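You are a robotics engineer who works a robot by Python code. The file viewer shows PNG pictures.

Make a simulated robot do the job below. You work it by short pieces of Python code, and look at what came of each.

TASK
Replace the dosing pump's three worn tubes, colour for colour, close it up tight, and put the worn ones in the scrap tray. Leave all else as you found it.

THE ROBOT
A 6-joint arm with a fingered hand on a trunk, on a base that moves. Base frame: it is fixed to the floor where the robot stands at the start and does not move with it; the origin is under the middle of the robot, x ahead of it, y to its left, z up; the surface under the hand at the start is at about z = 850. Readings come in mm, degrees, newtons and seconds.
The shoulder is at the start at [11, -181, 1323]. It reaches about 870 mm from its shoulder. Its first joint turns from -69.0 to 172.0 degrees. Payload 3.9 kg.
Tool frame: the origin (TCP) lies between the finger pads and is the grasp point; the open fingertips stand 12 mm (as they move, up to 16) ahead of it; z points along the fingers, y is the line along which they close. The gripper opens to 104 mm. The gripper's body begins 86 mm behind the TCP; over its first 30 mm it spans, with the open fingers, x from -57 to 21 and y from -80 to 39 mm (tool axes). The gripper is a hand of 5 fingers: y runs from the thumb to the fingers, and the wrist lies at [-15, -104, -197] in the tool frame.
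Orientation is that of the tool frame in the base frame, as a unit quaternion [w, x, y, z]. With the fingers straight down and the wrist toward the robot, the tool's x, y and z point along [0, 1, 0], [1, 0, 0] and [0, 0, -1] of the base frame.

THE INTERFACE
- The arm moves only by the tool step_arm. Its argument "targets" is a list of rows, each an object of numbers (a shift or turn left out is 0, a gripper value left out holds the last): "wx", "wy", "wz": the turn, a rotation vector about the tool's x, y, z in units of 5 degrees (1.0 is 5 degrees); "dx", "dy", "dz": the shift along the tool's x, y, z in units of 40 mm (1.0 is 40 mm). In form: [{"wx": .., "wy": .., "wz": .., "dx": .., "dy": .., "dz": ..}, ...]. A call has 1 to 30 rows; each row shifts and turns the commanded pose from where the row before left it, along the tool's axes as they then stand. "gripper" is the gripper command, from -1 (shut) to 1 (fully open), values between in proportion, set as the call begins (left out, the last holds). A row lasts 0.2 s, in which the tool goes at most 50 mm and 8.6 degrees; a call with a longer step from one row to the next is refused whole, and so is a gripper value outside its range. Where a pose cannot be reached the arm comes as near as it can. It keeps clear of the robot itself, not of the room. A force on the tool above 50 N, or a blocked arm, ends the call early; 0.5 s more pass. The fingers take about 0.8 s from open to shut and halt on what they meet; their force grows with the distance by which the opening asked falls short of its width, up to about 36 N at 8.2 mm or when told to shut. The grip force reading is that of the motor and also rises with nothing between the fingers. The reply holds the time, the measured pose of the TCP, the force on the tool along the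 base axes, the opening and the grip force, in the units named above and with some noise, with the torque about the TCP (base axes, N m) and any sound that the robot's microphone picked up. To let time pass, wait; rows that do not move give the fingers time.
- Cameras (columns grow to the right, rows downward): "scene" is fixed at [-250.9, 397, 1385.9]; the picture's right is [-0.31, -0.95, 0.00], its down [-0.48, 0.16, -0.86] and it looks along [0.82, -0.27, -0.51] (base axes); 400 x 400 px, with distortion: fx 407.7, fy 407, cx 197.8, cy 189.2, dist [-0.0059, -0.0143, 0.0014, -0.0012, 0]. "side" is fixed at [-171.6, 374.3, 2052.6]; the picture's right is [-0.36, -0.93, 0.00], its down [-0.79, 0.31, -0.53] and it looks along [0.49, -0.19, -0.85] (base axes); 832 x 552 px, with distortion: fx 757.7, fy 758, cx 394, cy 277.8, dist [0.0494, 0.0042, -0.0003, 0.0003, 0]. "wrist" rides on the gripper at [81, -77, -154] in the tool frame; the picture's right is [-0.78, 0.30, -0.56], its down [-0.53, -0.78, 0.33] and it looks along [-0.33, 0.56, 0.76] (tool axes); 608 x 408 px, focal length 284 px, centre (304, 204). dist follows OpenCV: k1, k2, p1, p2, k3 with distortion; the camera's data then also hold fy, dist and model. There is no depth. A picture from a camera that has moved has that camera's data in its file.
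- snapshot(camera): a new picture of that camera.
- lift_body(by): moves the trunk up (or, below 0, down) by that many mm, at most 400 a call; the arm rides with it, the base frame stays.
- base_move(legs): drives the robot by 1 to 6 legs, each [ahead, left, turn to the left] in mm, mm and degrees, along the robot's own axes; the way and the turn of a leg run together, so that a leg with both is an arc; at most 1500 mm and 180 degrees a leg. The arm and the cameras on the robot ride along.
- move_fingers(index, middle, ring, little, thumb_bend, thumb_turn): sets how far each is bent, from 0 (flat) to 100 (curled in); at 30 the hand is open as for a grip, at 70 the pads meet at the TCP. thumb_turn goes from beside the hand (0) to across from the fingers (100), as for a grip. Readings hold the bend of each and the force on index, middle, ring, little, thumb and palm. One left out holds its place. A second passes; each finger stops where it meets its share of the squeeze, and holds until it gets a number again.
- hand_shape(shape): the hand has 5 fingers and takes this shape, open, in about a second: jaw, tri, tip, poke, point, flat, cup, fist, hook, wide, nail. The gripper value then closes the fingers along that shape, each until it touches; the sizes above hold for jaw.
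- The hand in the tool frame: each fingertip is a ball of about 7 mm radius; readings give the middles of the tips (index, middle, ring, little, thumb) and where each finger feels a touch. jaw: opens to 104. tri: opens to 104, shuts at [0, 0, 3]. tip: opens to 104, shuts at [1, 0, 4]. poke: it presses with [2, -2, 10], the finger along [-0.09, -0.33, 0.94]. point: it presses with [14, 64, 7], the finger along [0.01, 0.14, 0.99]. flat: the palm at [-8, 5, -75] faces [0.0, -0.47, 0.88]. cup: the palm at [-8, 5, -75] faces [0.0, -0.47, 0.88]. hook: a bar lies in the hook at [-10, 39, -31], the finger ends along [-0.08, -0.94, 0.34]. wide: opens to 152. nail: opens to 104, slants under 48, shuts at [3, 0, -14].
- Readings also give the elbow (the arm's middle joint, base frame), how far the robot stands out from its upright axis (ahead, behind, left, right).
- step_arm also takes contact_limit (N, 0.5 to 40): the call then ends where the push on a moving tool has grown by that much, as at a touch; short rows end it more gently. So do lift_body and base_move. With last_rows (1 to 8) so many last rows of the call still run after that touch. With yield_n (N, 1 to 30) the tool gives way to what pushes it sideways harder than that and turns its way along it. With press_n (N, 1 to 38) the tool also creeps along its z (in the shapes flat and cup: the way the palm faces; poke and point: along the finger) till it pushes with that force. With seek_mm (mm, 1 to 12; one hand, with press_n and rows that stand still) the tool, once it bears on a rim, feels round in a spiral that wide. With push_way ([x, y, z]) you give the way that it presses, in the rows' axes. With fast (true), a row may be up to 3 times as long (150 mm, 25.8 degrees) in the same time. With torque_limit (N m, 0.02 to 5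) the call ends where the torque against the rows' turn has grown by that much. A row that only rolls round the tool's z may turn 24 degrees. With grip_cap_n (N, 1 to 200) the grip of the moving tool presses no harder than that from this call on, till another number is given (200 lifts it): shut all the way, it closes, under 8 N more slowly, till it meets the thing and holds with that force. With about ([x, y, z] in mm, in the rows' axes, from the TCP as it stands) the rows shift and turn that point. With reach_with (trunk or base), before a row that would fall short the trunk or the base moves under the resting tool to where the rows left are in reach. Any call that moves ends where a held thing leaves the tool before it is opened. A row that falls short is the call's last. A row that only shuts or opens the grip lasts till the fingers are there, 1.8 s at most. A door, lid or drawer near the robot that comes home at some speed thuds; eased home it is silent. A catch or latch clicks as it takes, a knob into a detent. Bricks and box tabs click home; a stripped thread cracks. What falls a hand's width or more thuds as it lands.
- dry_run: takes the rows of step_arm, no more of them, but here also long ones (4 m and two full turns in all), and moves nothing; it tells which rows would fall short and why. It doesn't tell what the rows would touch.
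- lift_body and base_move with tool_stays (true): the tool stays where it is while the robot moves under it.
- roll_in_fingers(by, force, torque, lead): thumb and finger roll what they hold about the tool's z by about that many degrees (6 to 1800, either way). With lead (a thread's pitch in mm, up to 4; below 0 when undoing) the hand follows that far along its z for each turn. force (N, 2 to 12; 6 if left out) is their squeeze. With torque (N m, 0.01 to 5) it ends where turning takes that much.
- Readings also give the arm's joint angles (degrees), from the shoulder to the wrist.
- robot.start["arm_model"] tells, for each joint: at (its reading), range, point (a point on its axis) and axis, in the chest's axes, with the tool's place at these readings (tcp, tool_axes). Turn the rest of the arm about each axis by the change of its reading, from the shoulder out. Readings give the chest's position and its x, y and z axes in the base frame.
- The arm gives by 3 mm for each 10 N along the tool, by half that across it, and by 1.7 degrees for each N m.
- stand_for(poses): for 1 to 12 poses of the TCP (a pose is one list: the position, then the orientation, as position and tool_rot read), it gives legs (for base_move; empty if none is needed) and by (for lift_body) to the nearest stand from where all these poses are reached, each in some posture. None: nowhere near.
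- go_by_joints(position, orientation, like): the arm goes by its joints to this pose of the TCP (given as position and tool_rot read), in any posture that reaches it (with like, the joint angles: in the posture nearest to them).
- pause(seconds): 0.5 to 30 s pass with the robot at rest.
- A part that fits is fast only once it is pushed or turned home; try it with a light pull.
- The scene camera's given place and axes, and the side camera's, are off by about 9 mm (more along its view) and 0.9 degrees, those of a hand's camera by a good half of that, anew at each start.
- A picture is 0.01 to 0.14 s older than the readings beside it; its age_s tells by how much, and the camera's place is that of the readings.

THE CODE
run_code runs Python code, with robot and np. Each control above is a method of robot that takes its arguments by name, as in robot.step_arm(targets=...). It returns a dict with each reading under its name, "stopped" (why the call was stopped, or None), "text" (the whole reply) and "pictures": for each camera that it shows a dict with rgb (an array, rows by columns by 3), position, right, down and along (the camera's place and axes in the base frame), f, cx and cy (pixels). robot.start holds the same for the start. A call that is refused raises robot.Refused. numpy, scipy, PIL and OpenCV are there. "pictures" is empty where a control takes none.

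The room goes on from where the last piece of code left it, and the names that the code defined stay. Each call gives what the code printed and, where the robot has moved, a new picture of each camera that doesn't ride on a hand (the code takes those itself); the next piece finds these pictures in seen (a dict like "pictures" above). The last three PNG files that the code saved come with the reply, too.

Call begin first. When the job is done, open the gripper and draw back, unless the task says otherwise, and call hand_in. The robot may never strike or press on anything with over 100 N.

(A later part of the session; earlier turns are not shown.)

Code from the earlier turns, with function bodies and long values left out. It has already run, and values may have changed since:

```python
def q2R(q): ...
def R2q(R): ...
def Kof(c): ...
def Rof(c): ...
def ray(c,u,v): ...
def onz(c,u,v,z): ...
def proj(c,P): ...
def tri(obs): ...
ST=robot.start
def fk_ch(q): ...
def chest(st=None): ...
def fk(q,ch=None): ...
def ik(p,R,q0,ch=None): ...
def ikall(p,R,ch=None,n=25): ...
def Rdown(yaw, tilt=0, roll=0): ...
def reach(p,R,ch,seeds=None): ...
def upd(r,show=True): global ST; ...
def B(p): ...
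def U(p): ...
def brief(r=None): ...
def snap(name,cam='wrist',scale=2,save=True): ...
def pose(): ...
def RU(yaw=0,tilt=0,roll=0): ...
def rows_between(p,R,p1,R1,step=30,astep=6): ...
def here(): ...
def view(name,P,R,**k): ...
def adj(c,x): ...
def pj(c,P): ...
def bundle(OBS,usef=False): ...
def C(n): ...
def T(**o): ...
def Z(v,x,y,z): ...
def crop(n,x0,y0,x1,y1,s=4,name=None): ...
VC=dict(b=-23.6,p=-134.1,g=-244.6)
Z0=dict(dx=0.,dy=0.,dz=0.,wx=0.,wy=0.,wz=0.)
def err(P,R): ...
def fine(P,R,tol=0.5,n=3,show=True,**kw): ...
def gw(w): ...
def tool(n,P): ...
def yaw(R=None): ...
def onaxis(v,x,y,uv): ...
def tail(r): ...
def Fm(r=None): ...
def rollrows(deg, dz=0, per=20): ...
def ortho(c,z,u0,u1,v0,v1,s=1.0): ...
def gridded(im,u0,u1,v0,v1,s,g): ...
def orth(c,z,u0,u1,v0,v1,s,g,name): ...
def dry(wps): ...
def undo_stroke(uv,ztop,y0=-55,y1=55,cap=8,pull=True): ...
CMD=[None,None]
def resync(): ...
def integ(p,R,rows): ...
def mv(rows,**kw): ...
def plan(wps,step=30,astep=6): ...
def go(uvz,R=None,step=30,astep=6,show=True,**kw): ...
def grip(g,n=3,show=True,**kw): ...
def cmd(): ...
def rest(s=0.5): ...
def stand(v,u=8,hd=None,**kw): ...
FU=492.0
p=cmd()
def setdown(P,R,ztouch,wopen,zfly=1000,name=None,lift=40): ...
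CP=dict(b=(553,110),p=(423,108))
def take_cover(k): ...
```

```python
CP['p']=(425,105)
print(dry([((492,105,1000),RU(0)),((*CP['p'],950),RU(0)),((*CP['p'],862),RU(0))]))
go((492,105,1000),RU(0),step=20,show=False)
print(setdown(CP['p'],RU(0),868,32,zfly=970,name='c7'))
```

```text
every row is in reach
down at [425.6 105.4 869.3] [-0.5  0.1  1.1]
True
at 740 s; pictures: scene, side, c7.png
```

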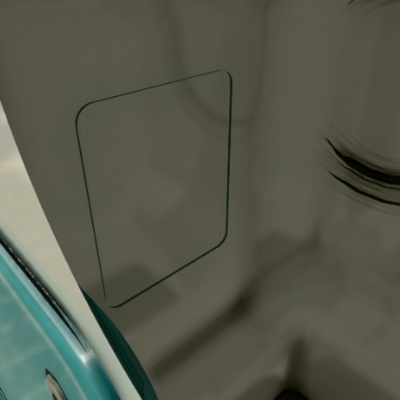

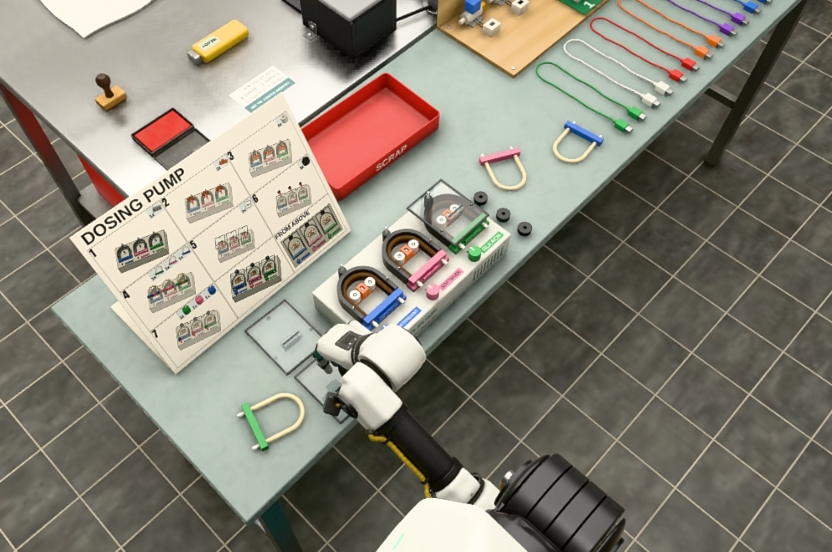

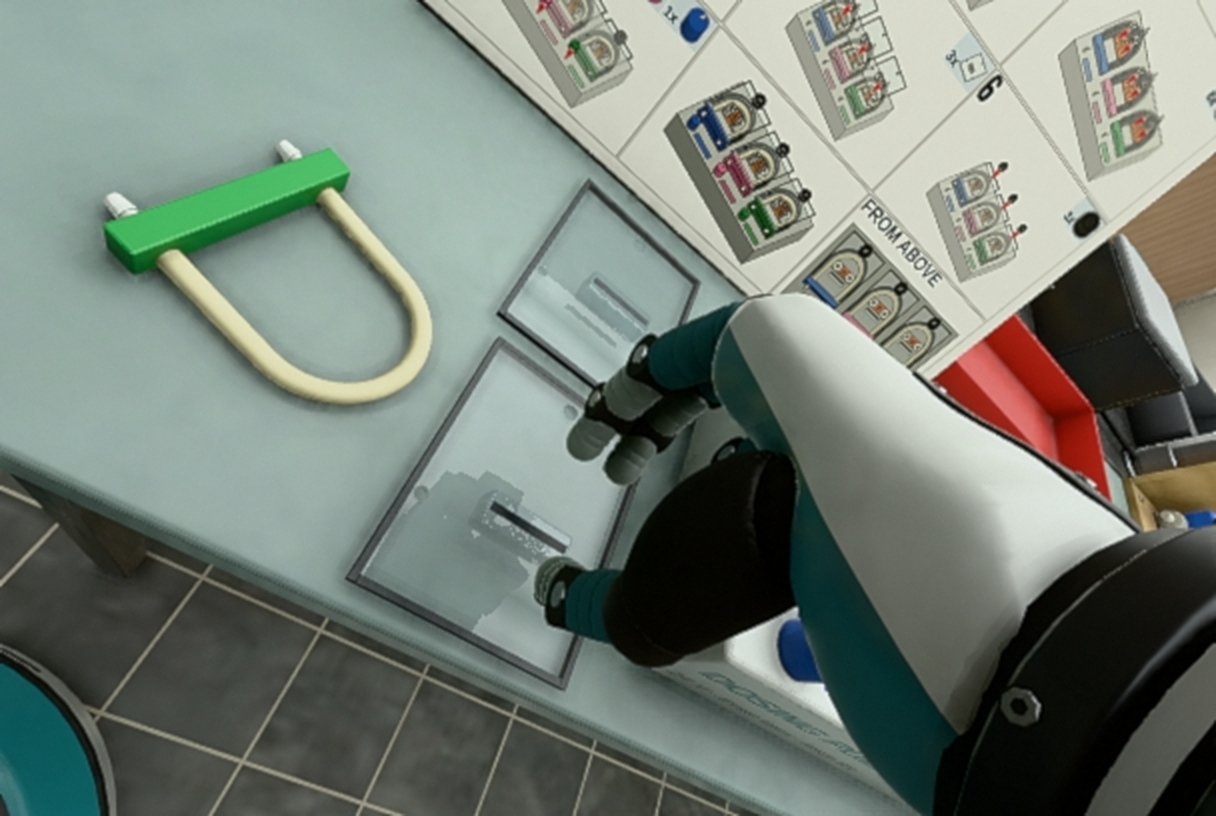

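```python
go((430,105,970),RU(0),show=False)
go((492,40,1010),RU(0),show=False);rest();snap('c8')
stand(60)
print(ST['trunk travel left (down, up)'],ST['chest position'],ST['chest axes'])
CP['g']=(612,-362)
print(dry([((492,-244,1000),RU(0)),((*CP['g'],1000),RU(0)),((*CP['g'],862),RU(0))]))
```

```text
base [ 2.8 51.9  0. ] -0.0 tcp [ 489.4 -266.9 1009.8] 0.2 None
[-425.0, 32.0] [-44.0, 35.4, 1322.5] [[0.9106, 0.4133, -0.0041], [-0.4133, 0.9106, 0.0029], [0.005, -0.001, 1.0]]
every row is in reach
at 747 s; pictures: scene, side, c8.png
```

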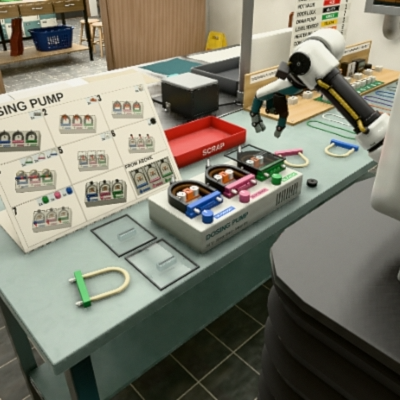

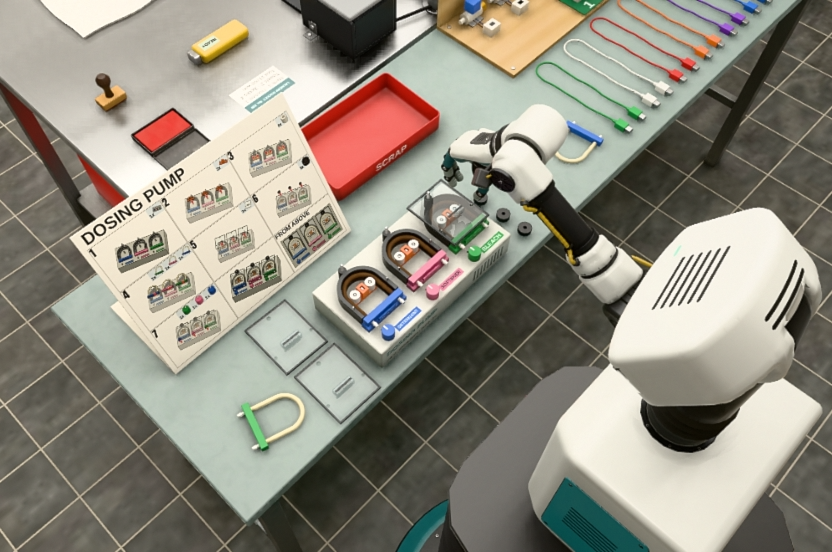

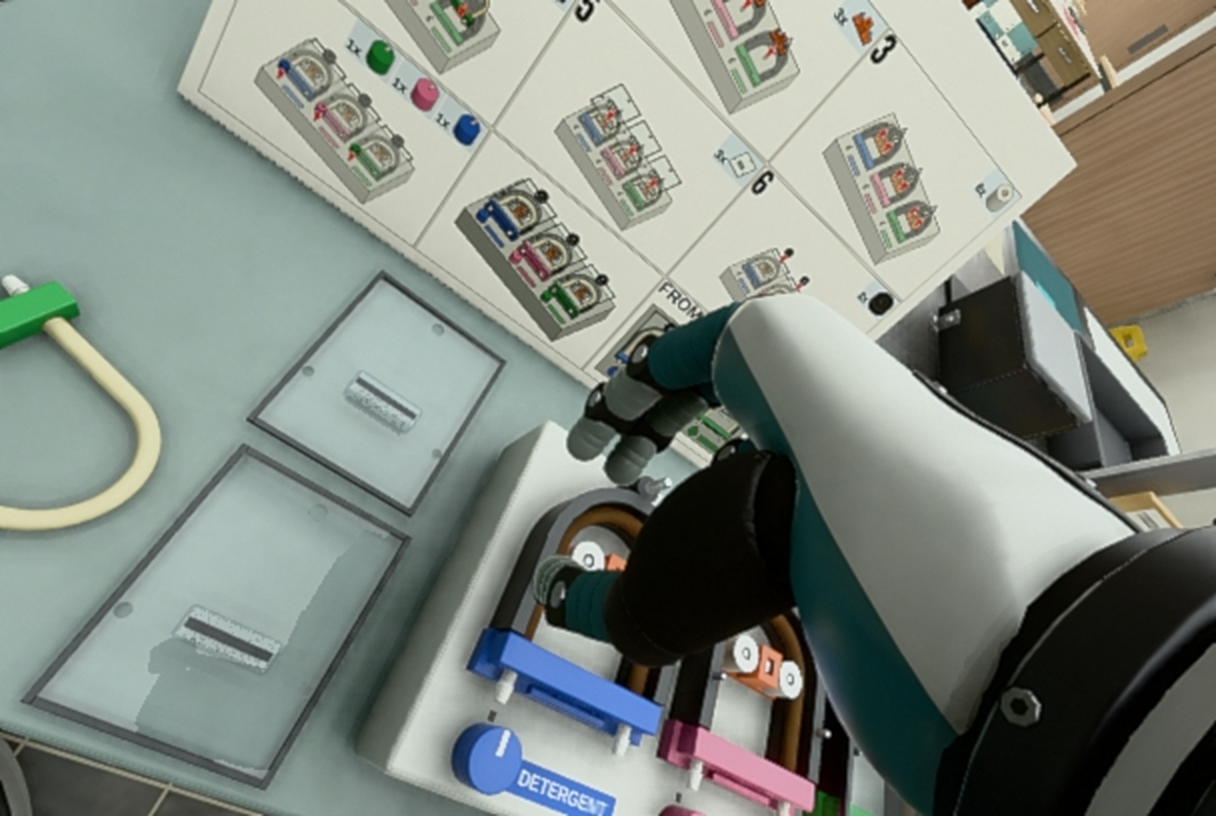

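```python
ok=take_cover('g')
if ok: print(setdown(CP['g'],RU(0),868,32,name='c9'))
```

```text
t 753.9 uvz [ 491.2 -244.9  956. ] F [ 1.3 -0.  -0.9] T [-0.03, -0.03, 0.02] w 10.4 gf 11.8 ff [5.0, 6.5, 0.0, 0.1, 10.1, 0.1] stop None
  tips [[8.7, 11.9, 3.6], [-8.4, 11.4, 4.4], [-25.4, -6.1, -64.2], [-36.0, -6.3, -68.8], [0.1, -11.4, 2.6]] [[8.5, 6.6, 4.7], [-9.6, 7.1, 4.3], None, None, [-0.2, -7.5, 2.8]]
t 759.1 uvz [ 491.4 -243.6 1000.4] F [-0.6  1.1  0. ] T [0.0, 0.03, 0.02] w 9.7 gf 11.5 ff [5.2, 6.2, 0.0, 0.1, 11.3, 0.1] stop None
down at [ 611.7 -363.7  867.8] [ 0.4 -0.2  2.1]
True
at 777 s; pictures: scene, side, cvg1.png, cvg2.png, c9.png
```

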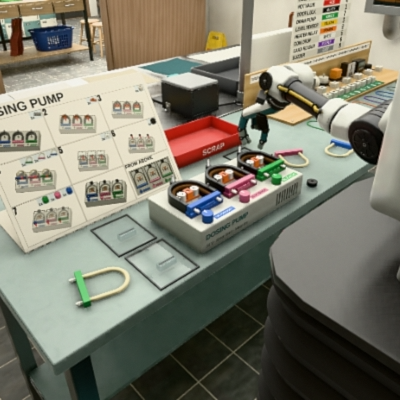

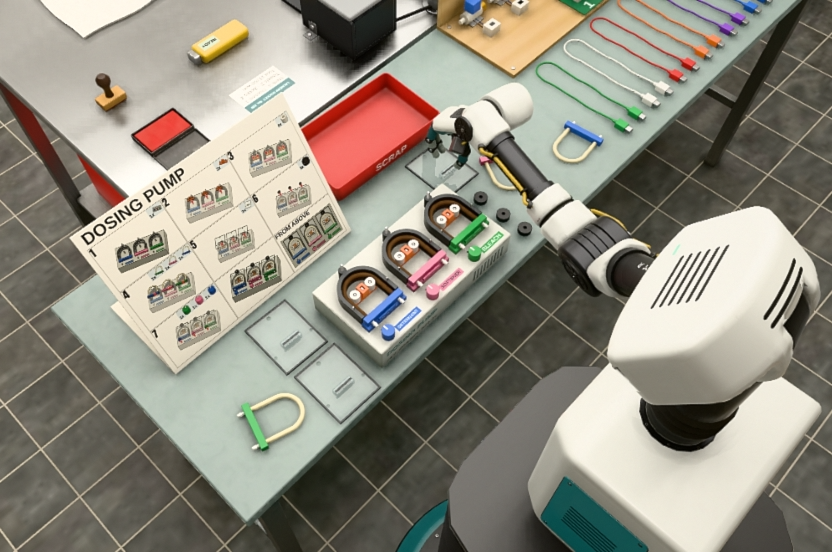

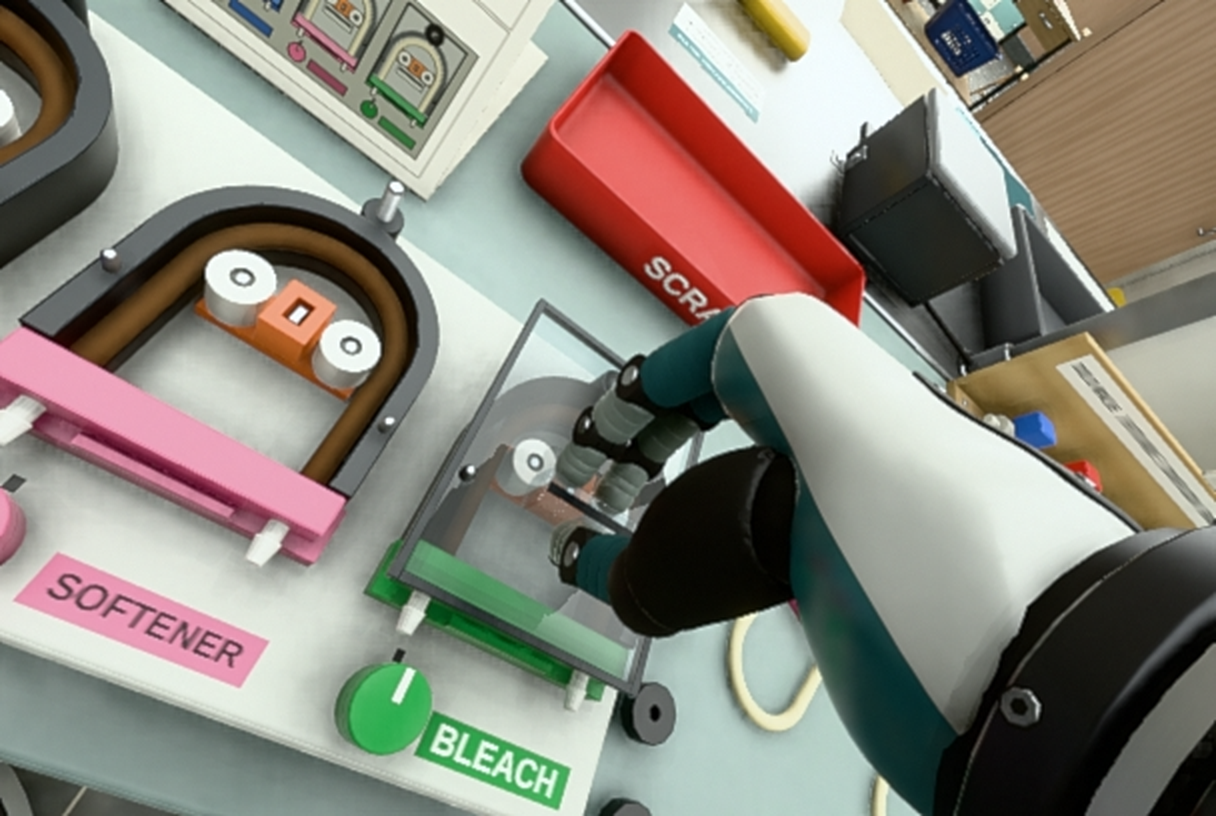

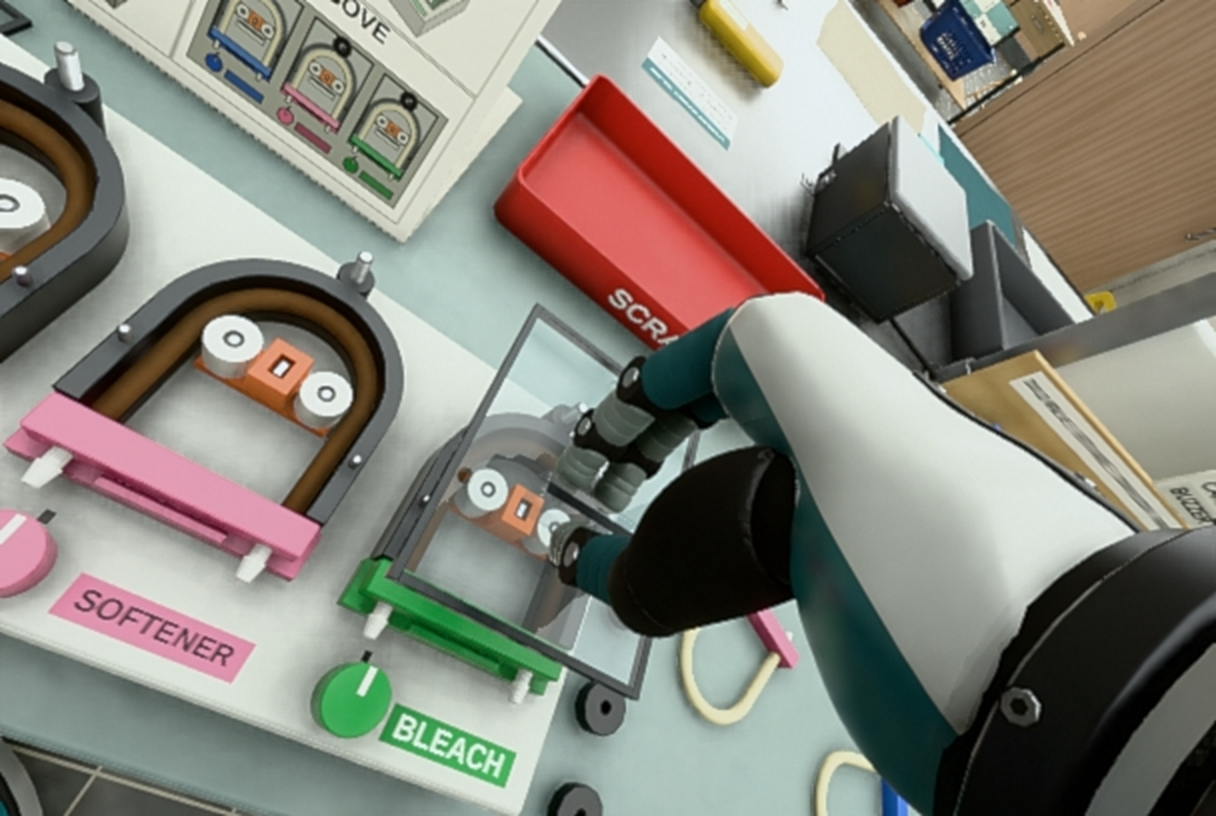

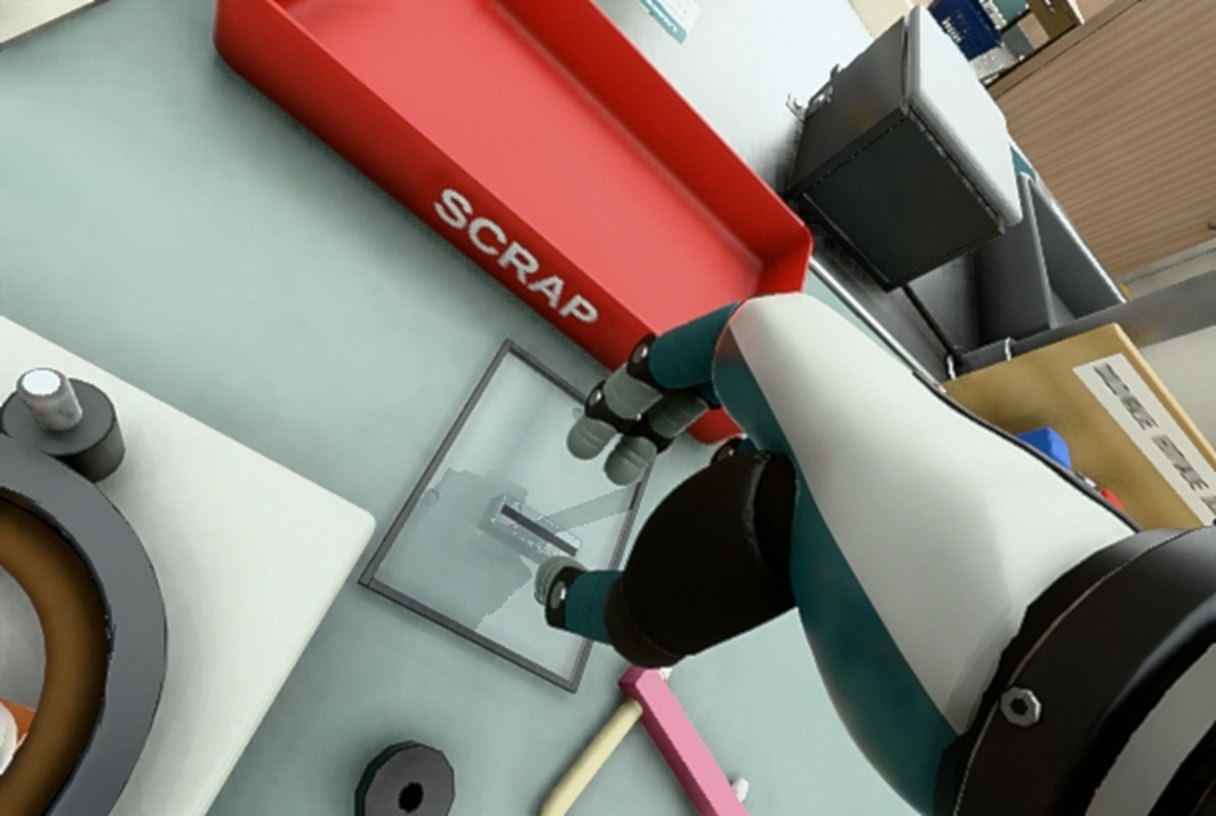

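```python
go((612,-362,1000),RU(0),show=False)
view('h1',(490,-300,985),RU(0))
view('h2',(480,-290,990),RU(50))
view('h3',(440,-290,985),RU(-50))
```

```text
t 780.9 uvz [ 491.9 -299.4  984.2] F [0.3 0.3 0.2] T [0.03, 0.02, -0.03] w 34.5 gf 0.1 ff [0.0, 0.1, 0.0, 0.0, 0.1, 0.1] stop None
t 783.6 uvz [ 481.  -289.3  989.5] F [-0.   0.4  0. ] T [-0.03, -0.03, 0.02] w 34.5 gf 0.2 ff [0.0, 0.1, 0.0, 0.1, 0.1, 0.1] stop None
t 788.0 uvz [ 440.2 -289.   984.2] F [-0.7 -0.9  0.2] T [0.01, 0.0, 0.0] w 34.5 gf 0.0 ff [0.0, 0.0, 0.0, 0.1, 0.1, 0.0] stop None
at 789 s; pictures: scene, side, h1.png, h2.png, h3.png
```

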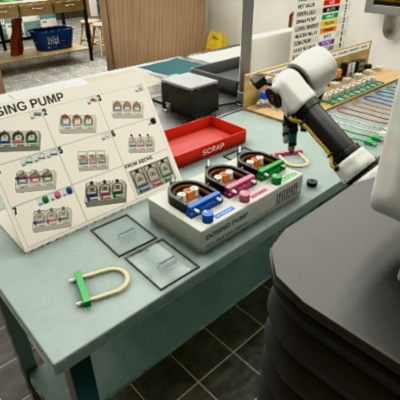

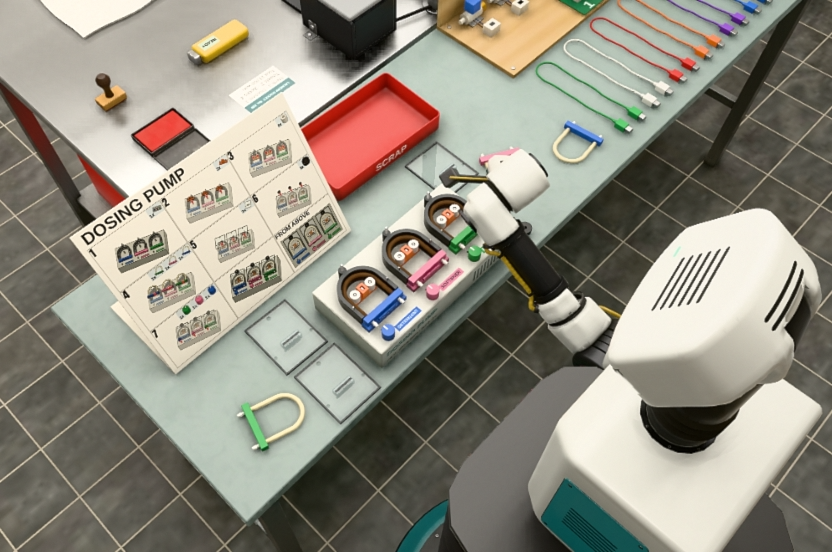

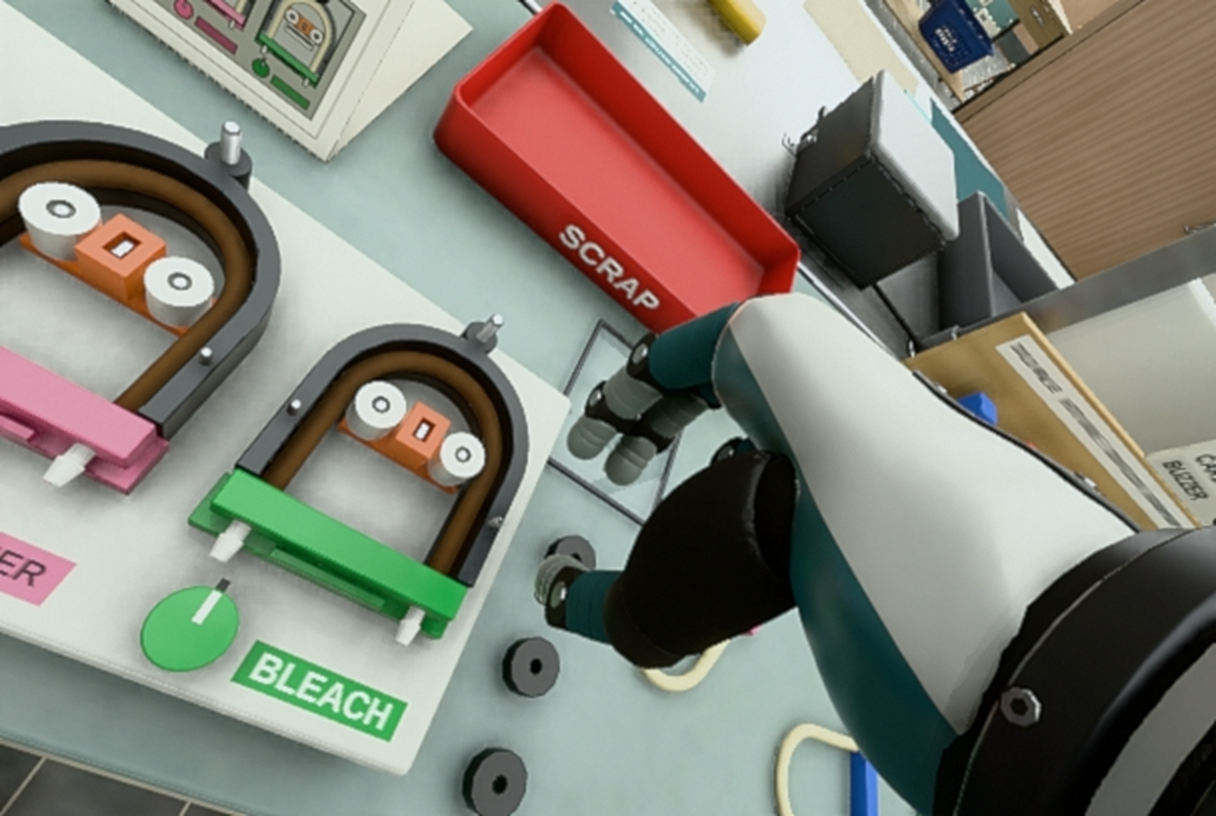

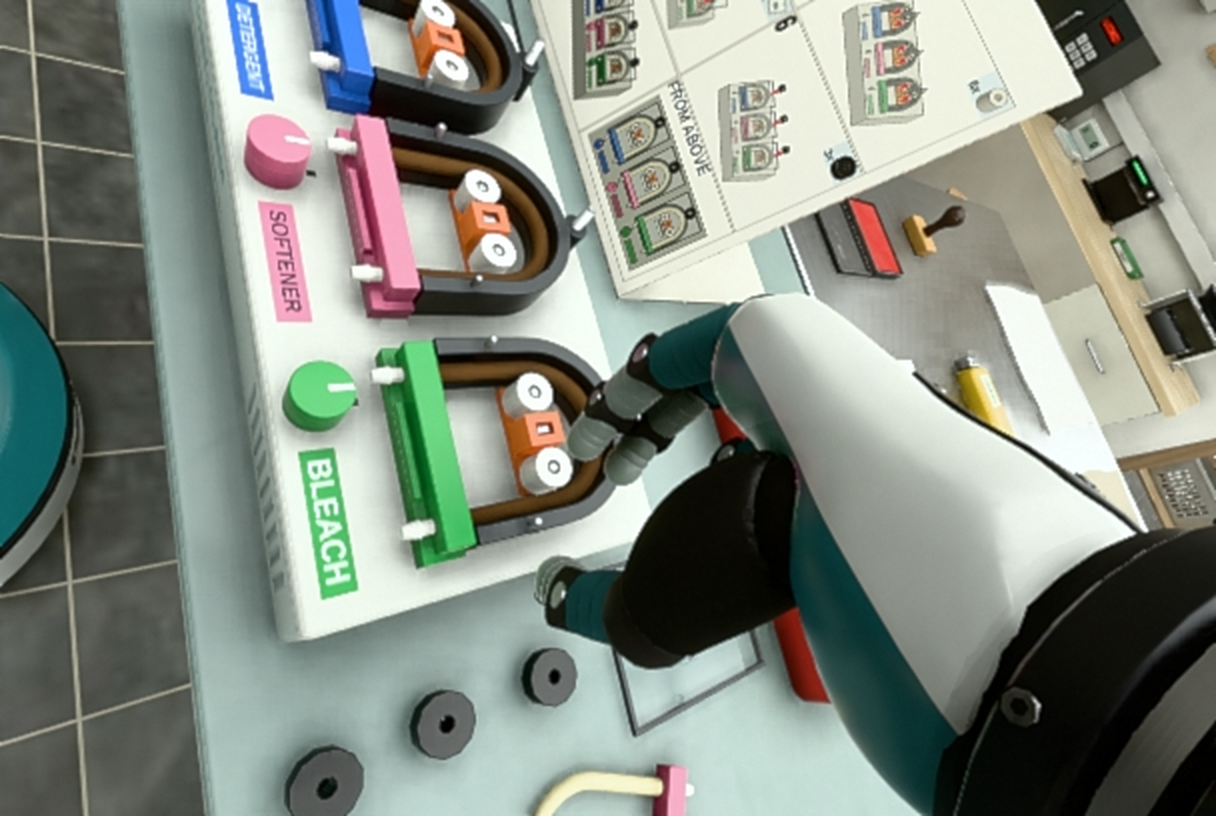

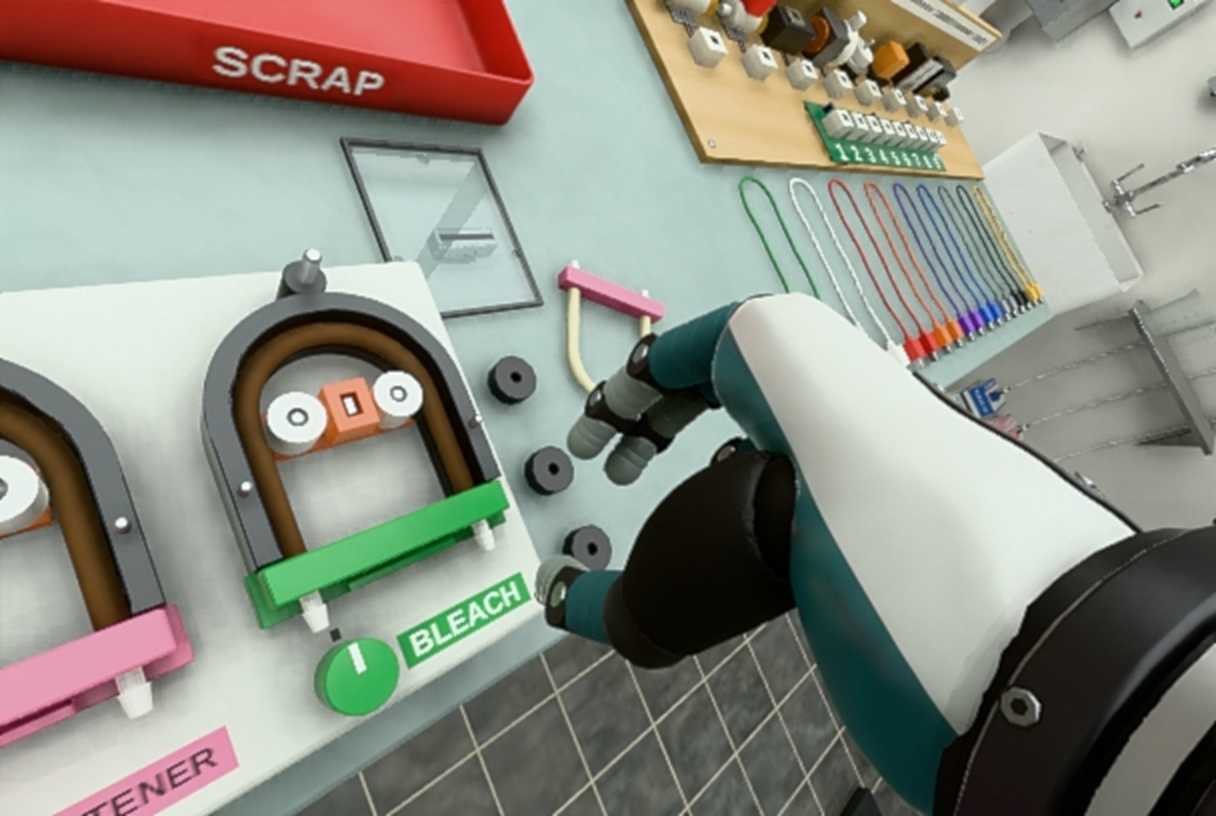

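```python
print('NL',T(h1=(211,504),h2=(403,343),h3=(272,607)))
print('FL',T(h1=(236,469),h2=(433,341),h3=(260,569)))
print('NR',T(h1=(455,619),h2=(446,553),h3=(510,507)))
print('FR',T(h1=(467,587),h2=(477,545),h3=(499,479)))
print('stud',T(h1=(497,319),h3=(312,256),c9=(40,383)),T(h1=(232,129),h2=(588,215),cvg1=(395,187),cvg2=(365,258)))
orth(C('h1'),936.5,420,580,-305,-185,6,10,'o1')
orth(C('h3'),927,420,580,-305,-185,6,10,'o2')
crop('h2',260,300,660,620,6)
```

```text
NL (array([ 451.3, -201.4,  934. ]), [1.0, 0.5, 0.9])
FL (array([ 463.4, -201.3,  935.9]), [0.9, 0.4, 1.0])
NR (array([ 451.3, -287.7,  935.4]), [0.2, 0.7, 0.6])
FR (array([ 463.4, -287.3,  935.7]), [0.8, 0.2, 0.9])
stud (array([ 558.3, -244. ,  953.3]), [0.6, 0.3, 0.5]) (array([ 561. , -133.1,  948.5]), [0.7, 2.5, 2.1, 0.7])
at 789 s; pictures: o1.png, o2.png, h2c.png
```

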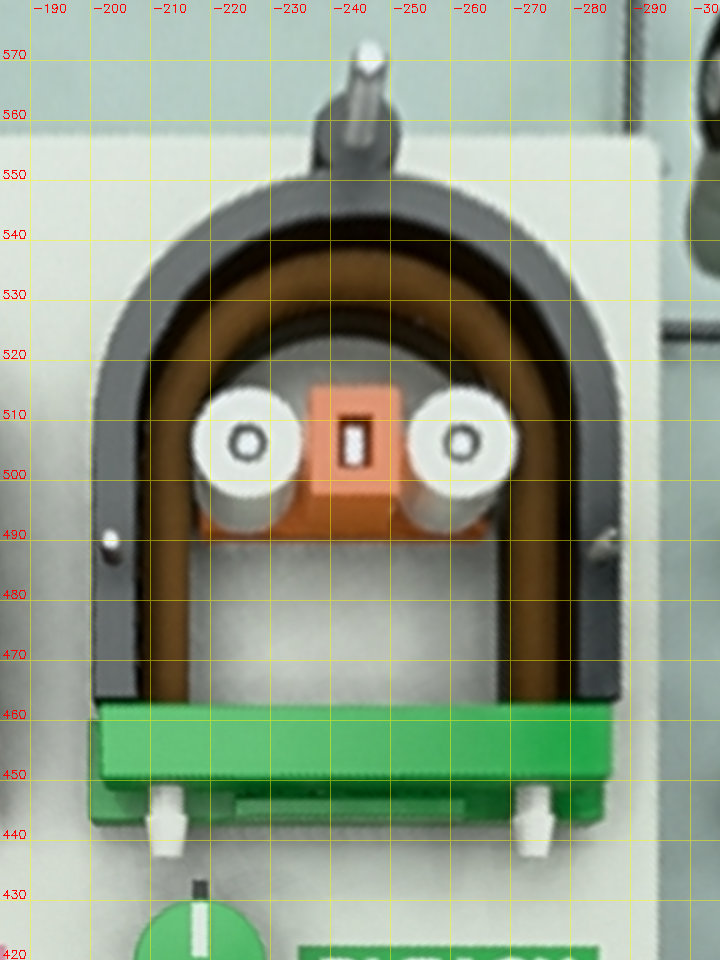

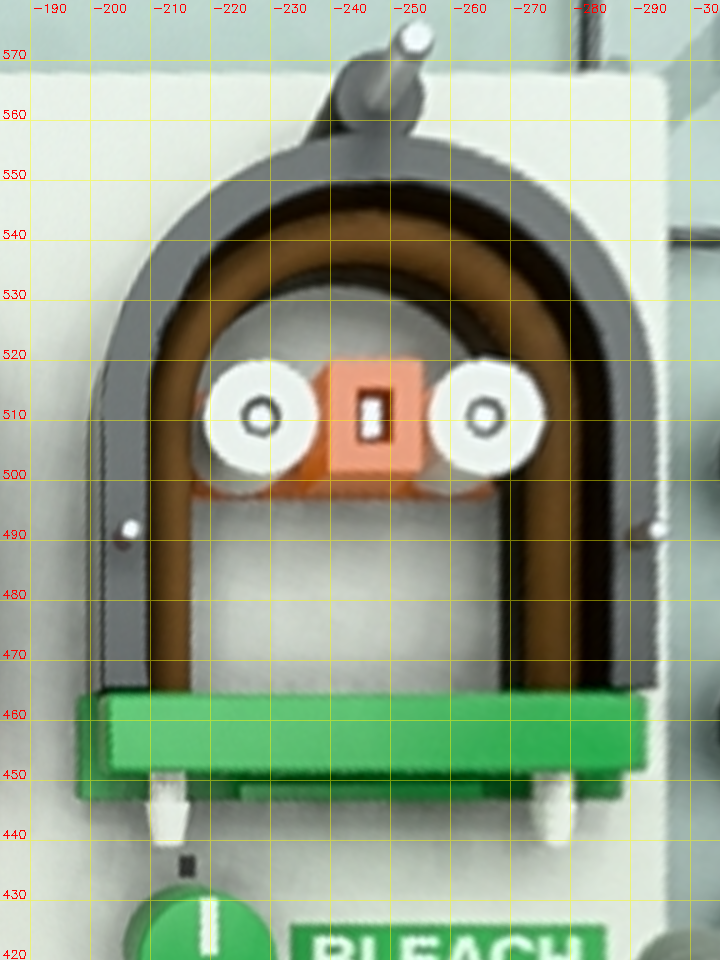

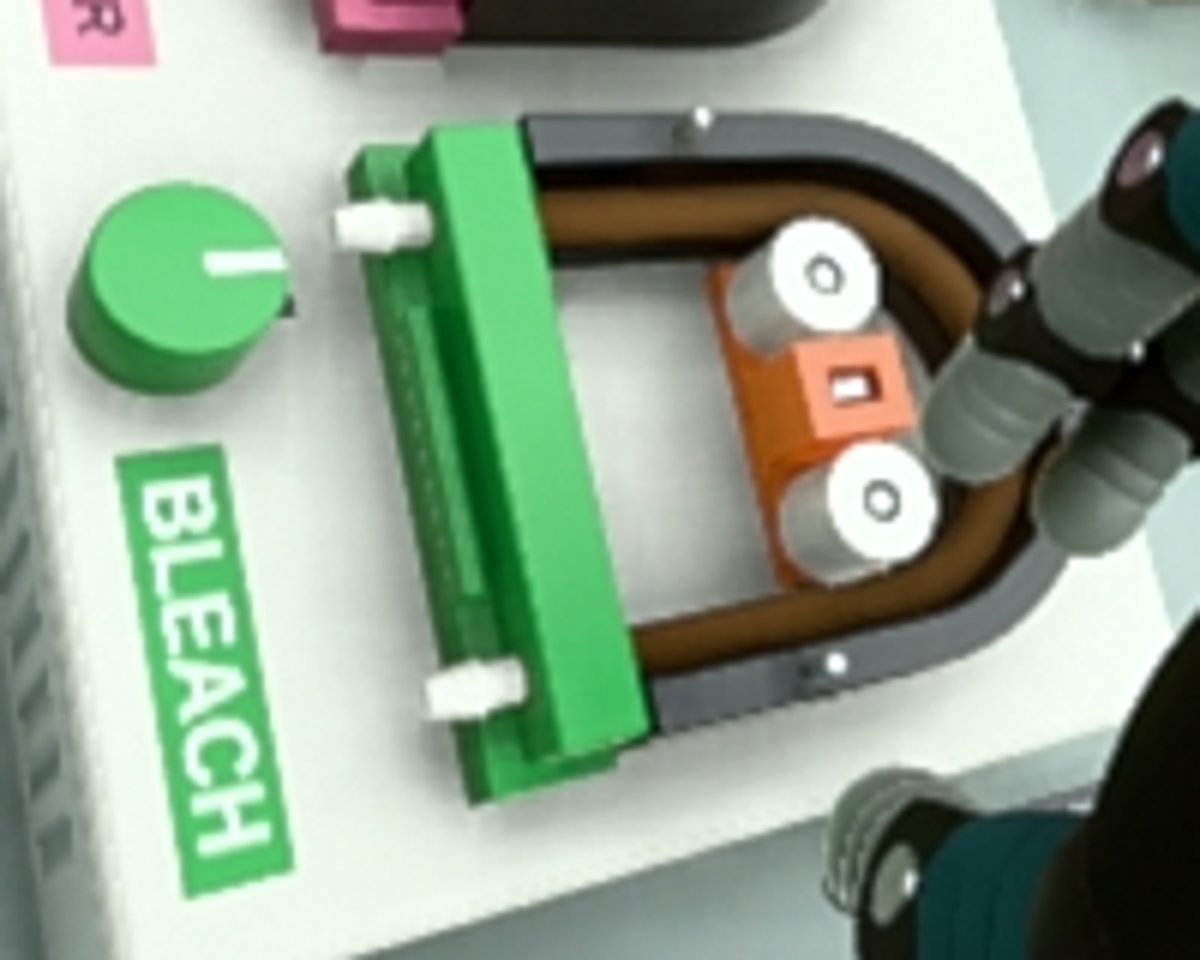

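```python
BU=457.3
go((BU,VC['g'],975),RU(0),show=False)
grip(gw(28),n=1,show=False)
go((BU,VC['g'],948),RU(0),step=10,contact_limit=3,show=False)
go((BU,VC['g'],935),RU(0),step=2,contact_limit=2.5);rest();print(cmd(),Fm())
snap('g0')
grip(-1,grip_cap_n=14,n=4);print(Fm())
snap('g1');crop('g1',300,280,800,730,4)
```

```text
t 795.1 uvz [ 456.9 -244.5  935.1] F [-0.2 -0.  -0.6] T [-0.04, -0.0, 0.01] w 28.7 gf 0.0 ff [0.1, 0.0, 0.1, 0.0, 0.0, 0.1] stop None
[ 457.2 -244.6  935. ] [-0.2 -0.1 -0.2]
t 797.8 uvz [ 457.9 -244.7  935.2] F [0.9 1.2 2.4] T [0.01, 0.04, -0.04] w 7.5 gf 14.3 ff [8.5, 5.6, 0.1, 0.0, 13.9, 0.0] stop None
  tips [[9.1, 9.9, 5.0], [-9.5, 9.7, 2.7], [-25.2, -6.4, -62.9], [-35.2, -6.9, -68.0], [-1.0, -12.8, 2.0]] [[9.4, 5.7, 5.1], [-9.0, 5.1, 4.4], None, None, [0.2, -8.5, 4.1]]
[0.7 0.  1.2]
at 798 s; pictures: scene, side, g0.png, g1.png, g1c.png
```

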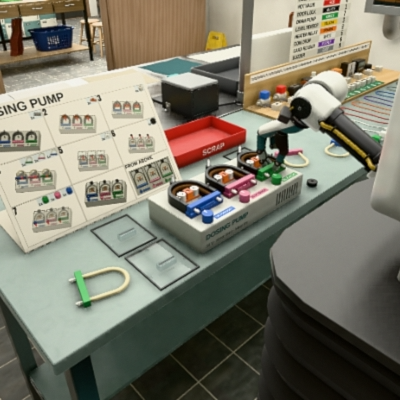

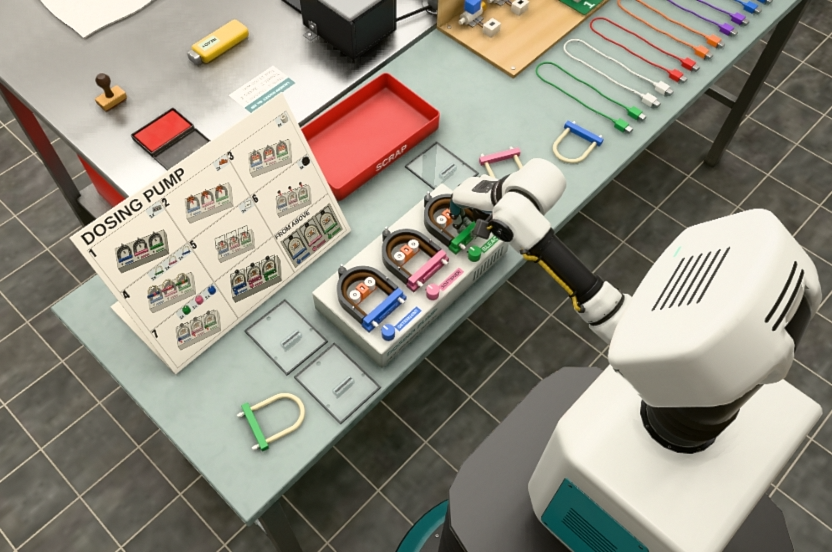

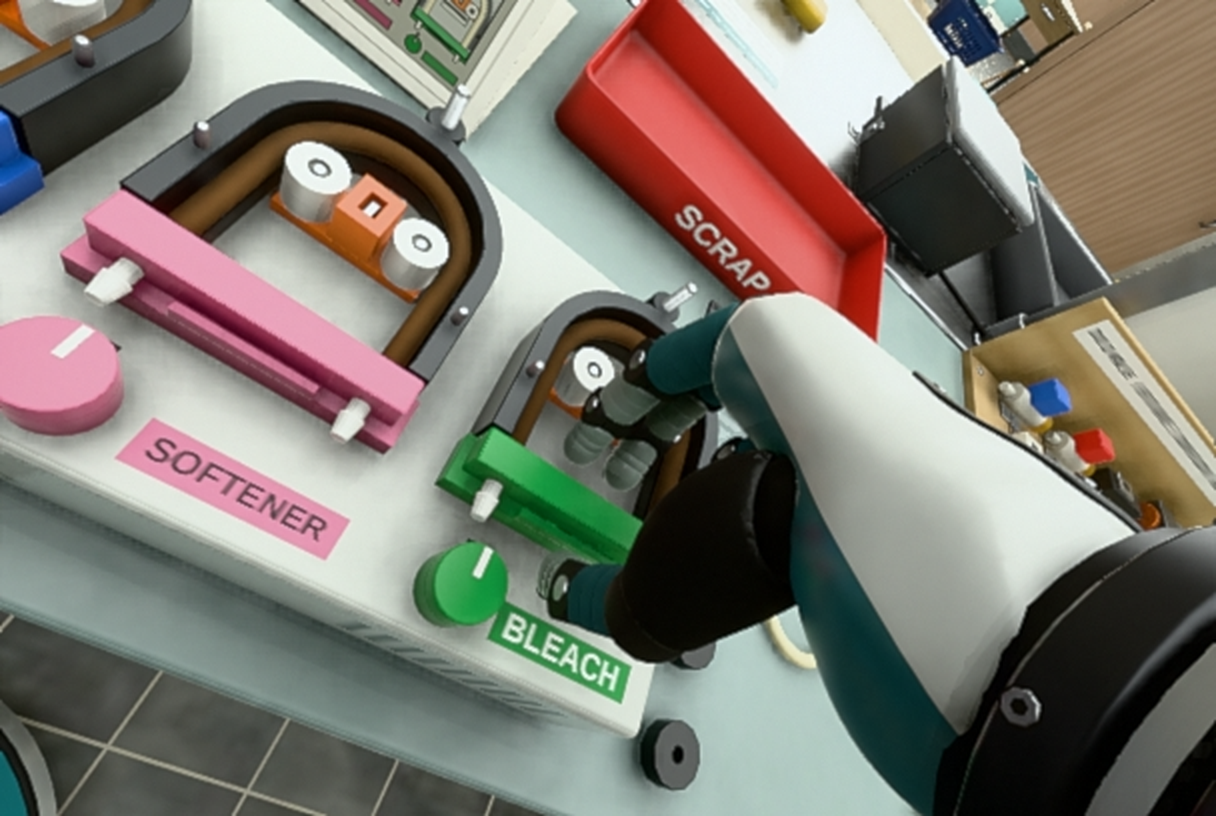

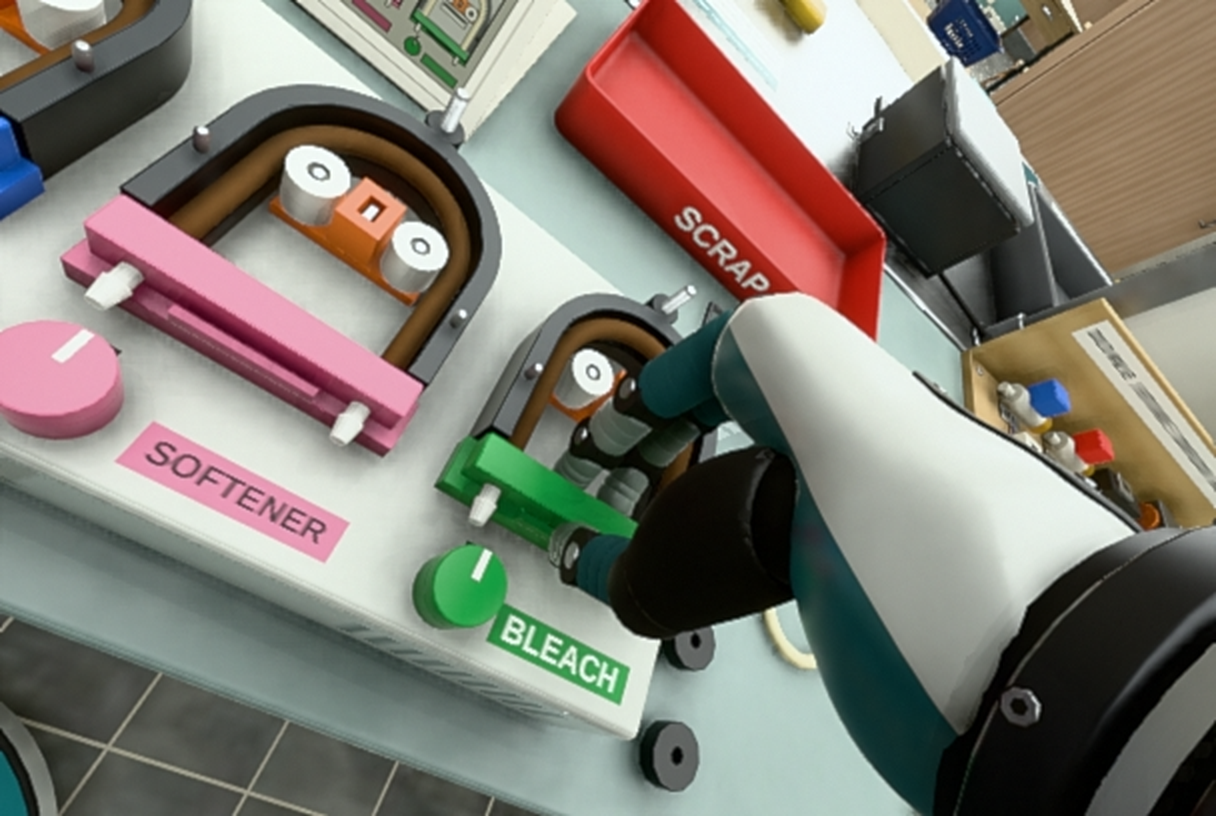

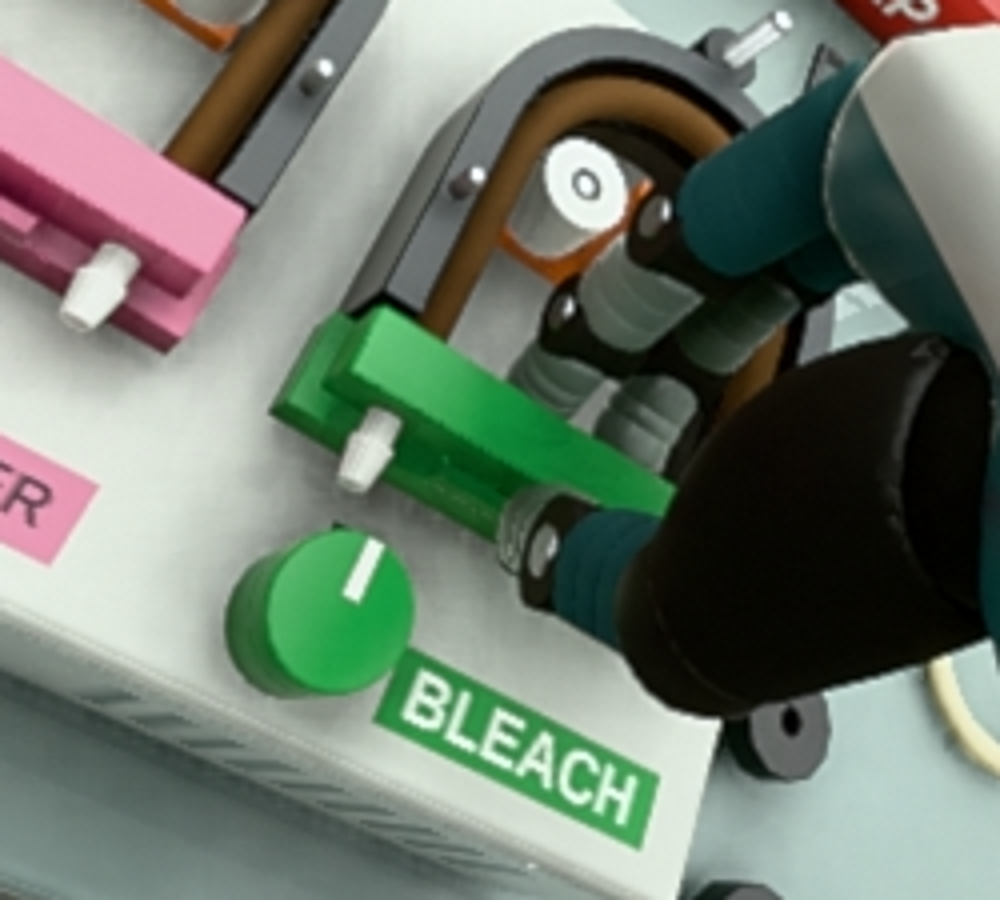

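```python
p=cmd()
for dz in [2,4,7,11,16,24]:
    go((p[0],p[1],p[2]+dz),None,step=1,contact_limit=6,show=False);st=ST['stopped'];rest();print(dz,here(),Fm(),ST['torque'],ST['finger forces'],st)
    if dz==7: snap('g2');crop('g2',300,280,800,730,4)
    if st or Fm()[2]<-6: break
snap('g3')
```

```text
2 [ 457.7 -245.6  936.9] [ 1.5  0.1 -0.1] [0.01, 0.0, -0.06] [8.2, 5.6, 0.0, 0.1, 12.5, 0.0] None
4 [ 456.7 -244.1  938. ] [ 2.3  0.5 -0.7] [0.04, -0.03, -0.05] [8.8, 6.4, 0.0, 0.0, 12.6, 0.0] None
7 [ 456.7 -244.   941.4] [ 0.2 -0.8 -0.2] [-0.03, -0.06, -0.03] [7.5, 5.6, 0.0, 0.0, 13.3, 0.0] None
11 [ 457.1 -244.1  946.2] [ 0.4 -0.5 -0.7] [0.0, -0.02, -0.02] [7.3, 5.3, 0.0, 0.1, 12.5, 0.0] None
16 [ 457.2 -244.2  951.2] [-0.3  0.1 -0.4] [-0.02, 0.0, -0.01] [7.2, 5.4, 0.1, 0.0, 12.4, 0.0] None
24 [ 455.7 -245.3  959.3] [-0.  0. -0.] [-0.02, 0.0, -0.01] [7.2, 5.3, 0.1, 0.0, 12.5, 0.0] None
at 808 s; pictures: scene, side, g2.png, g2c.png, g3.png
```

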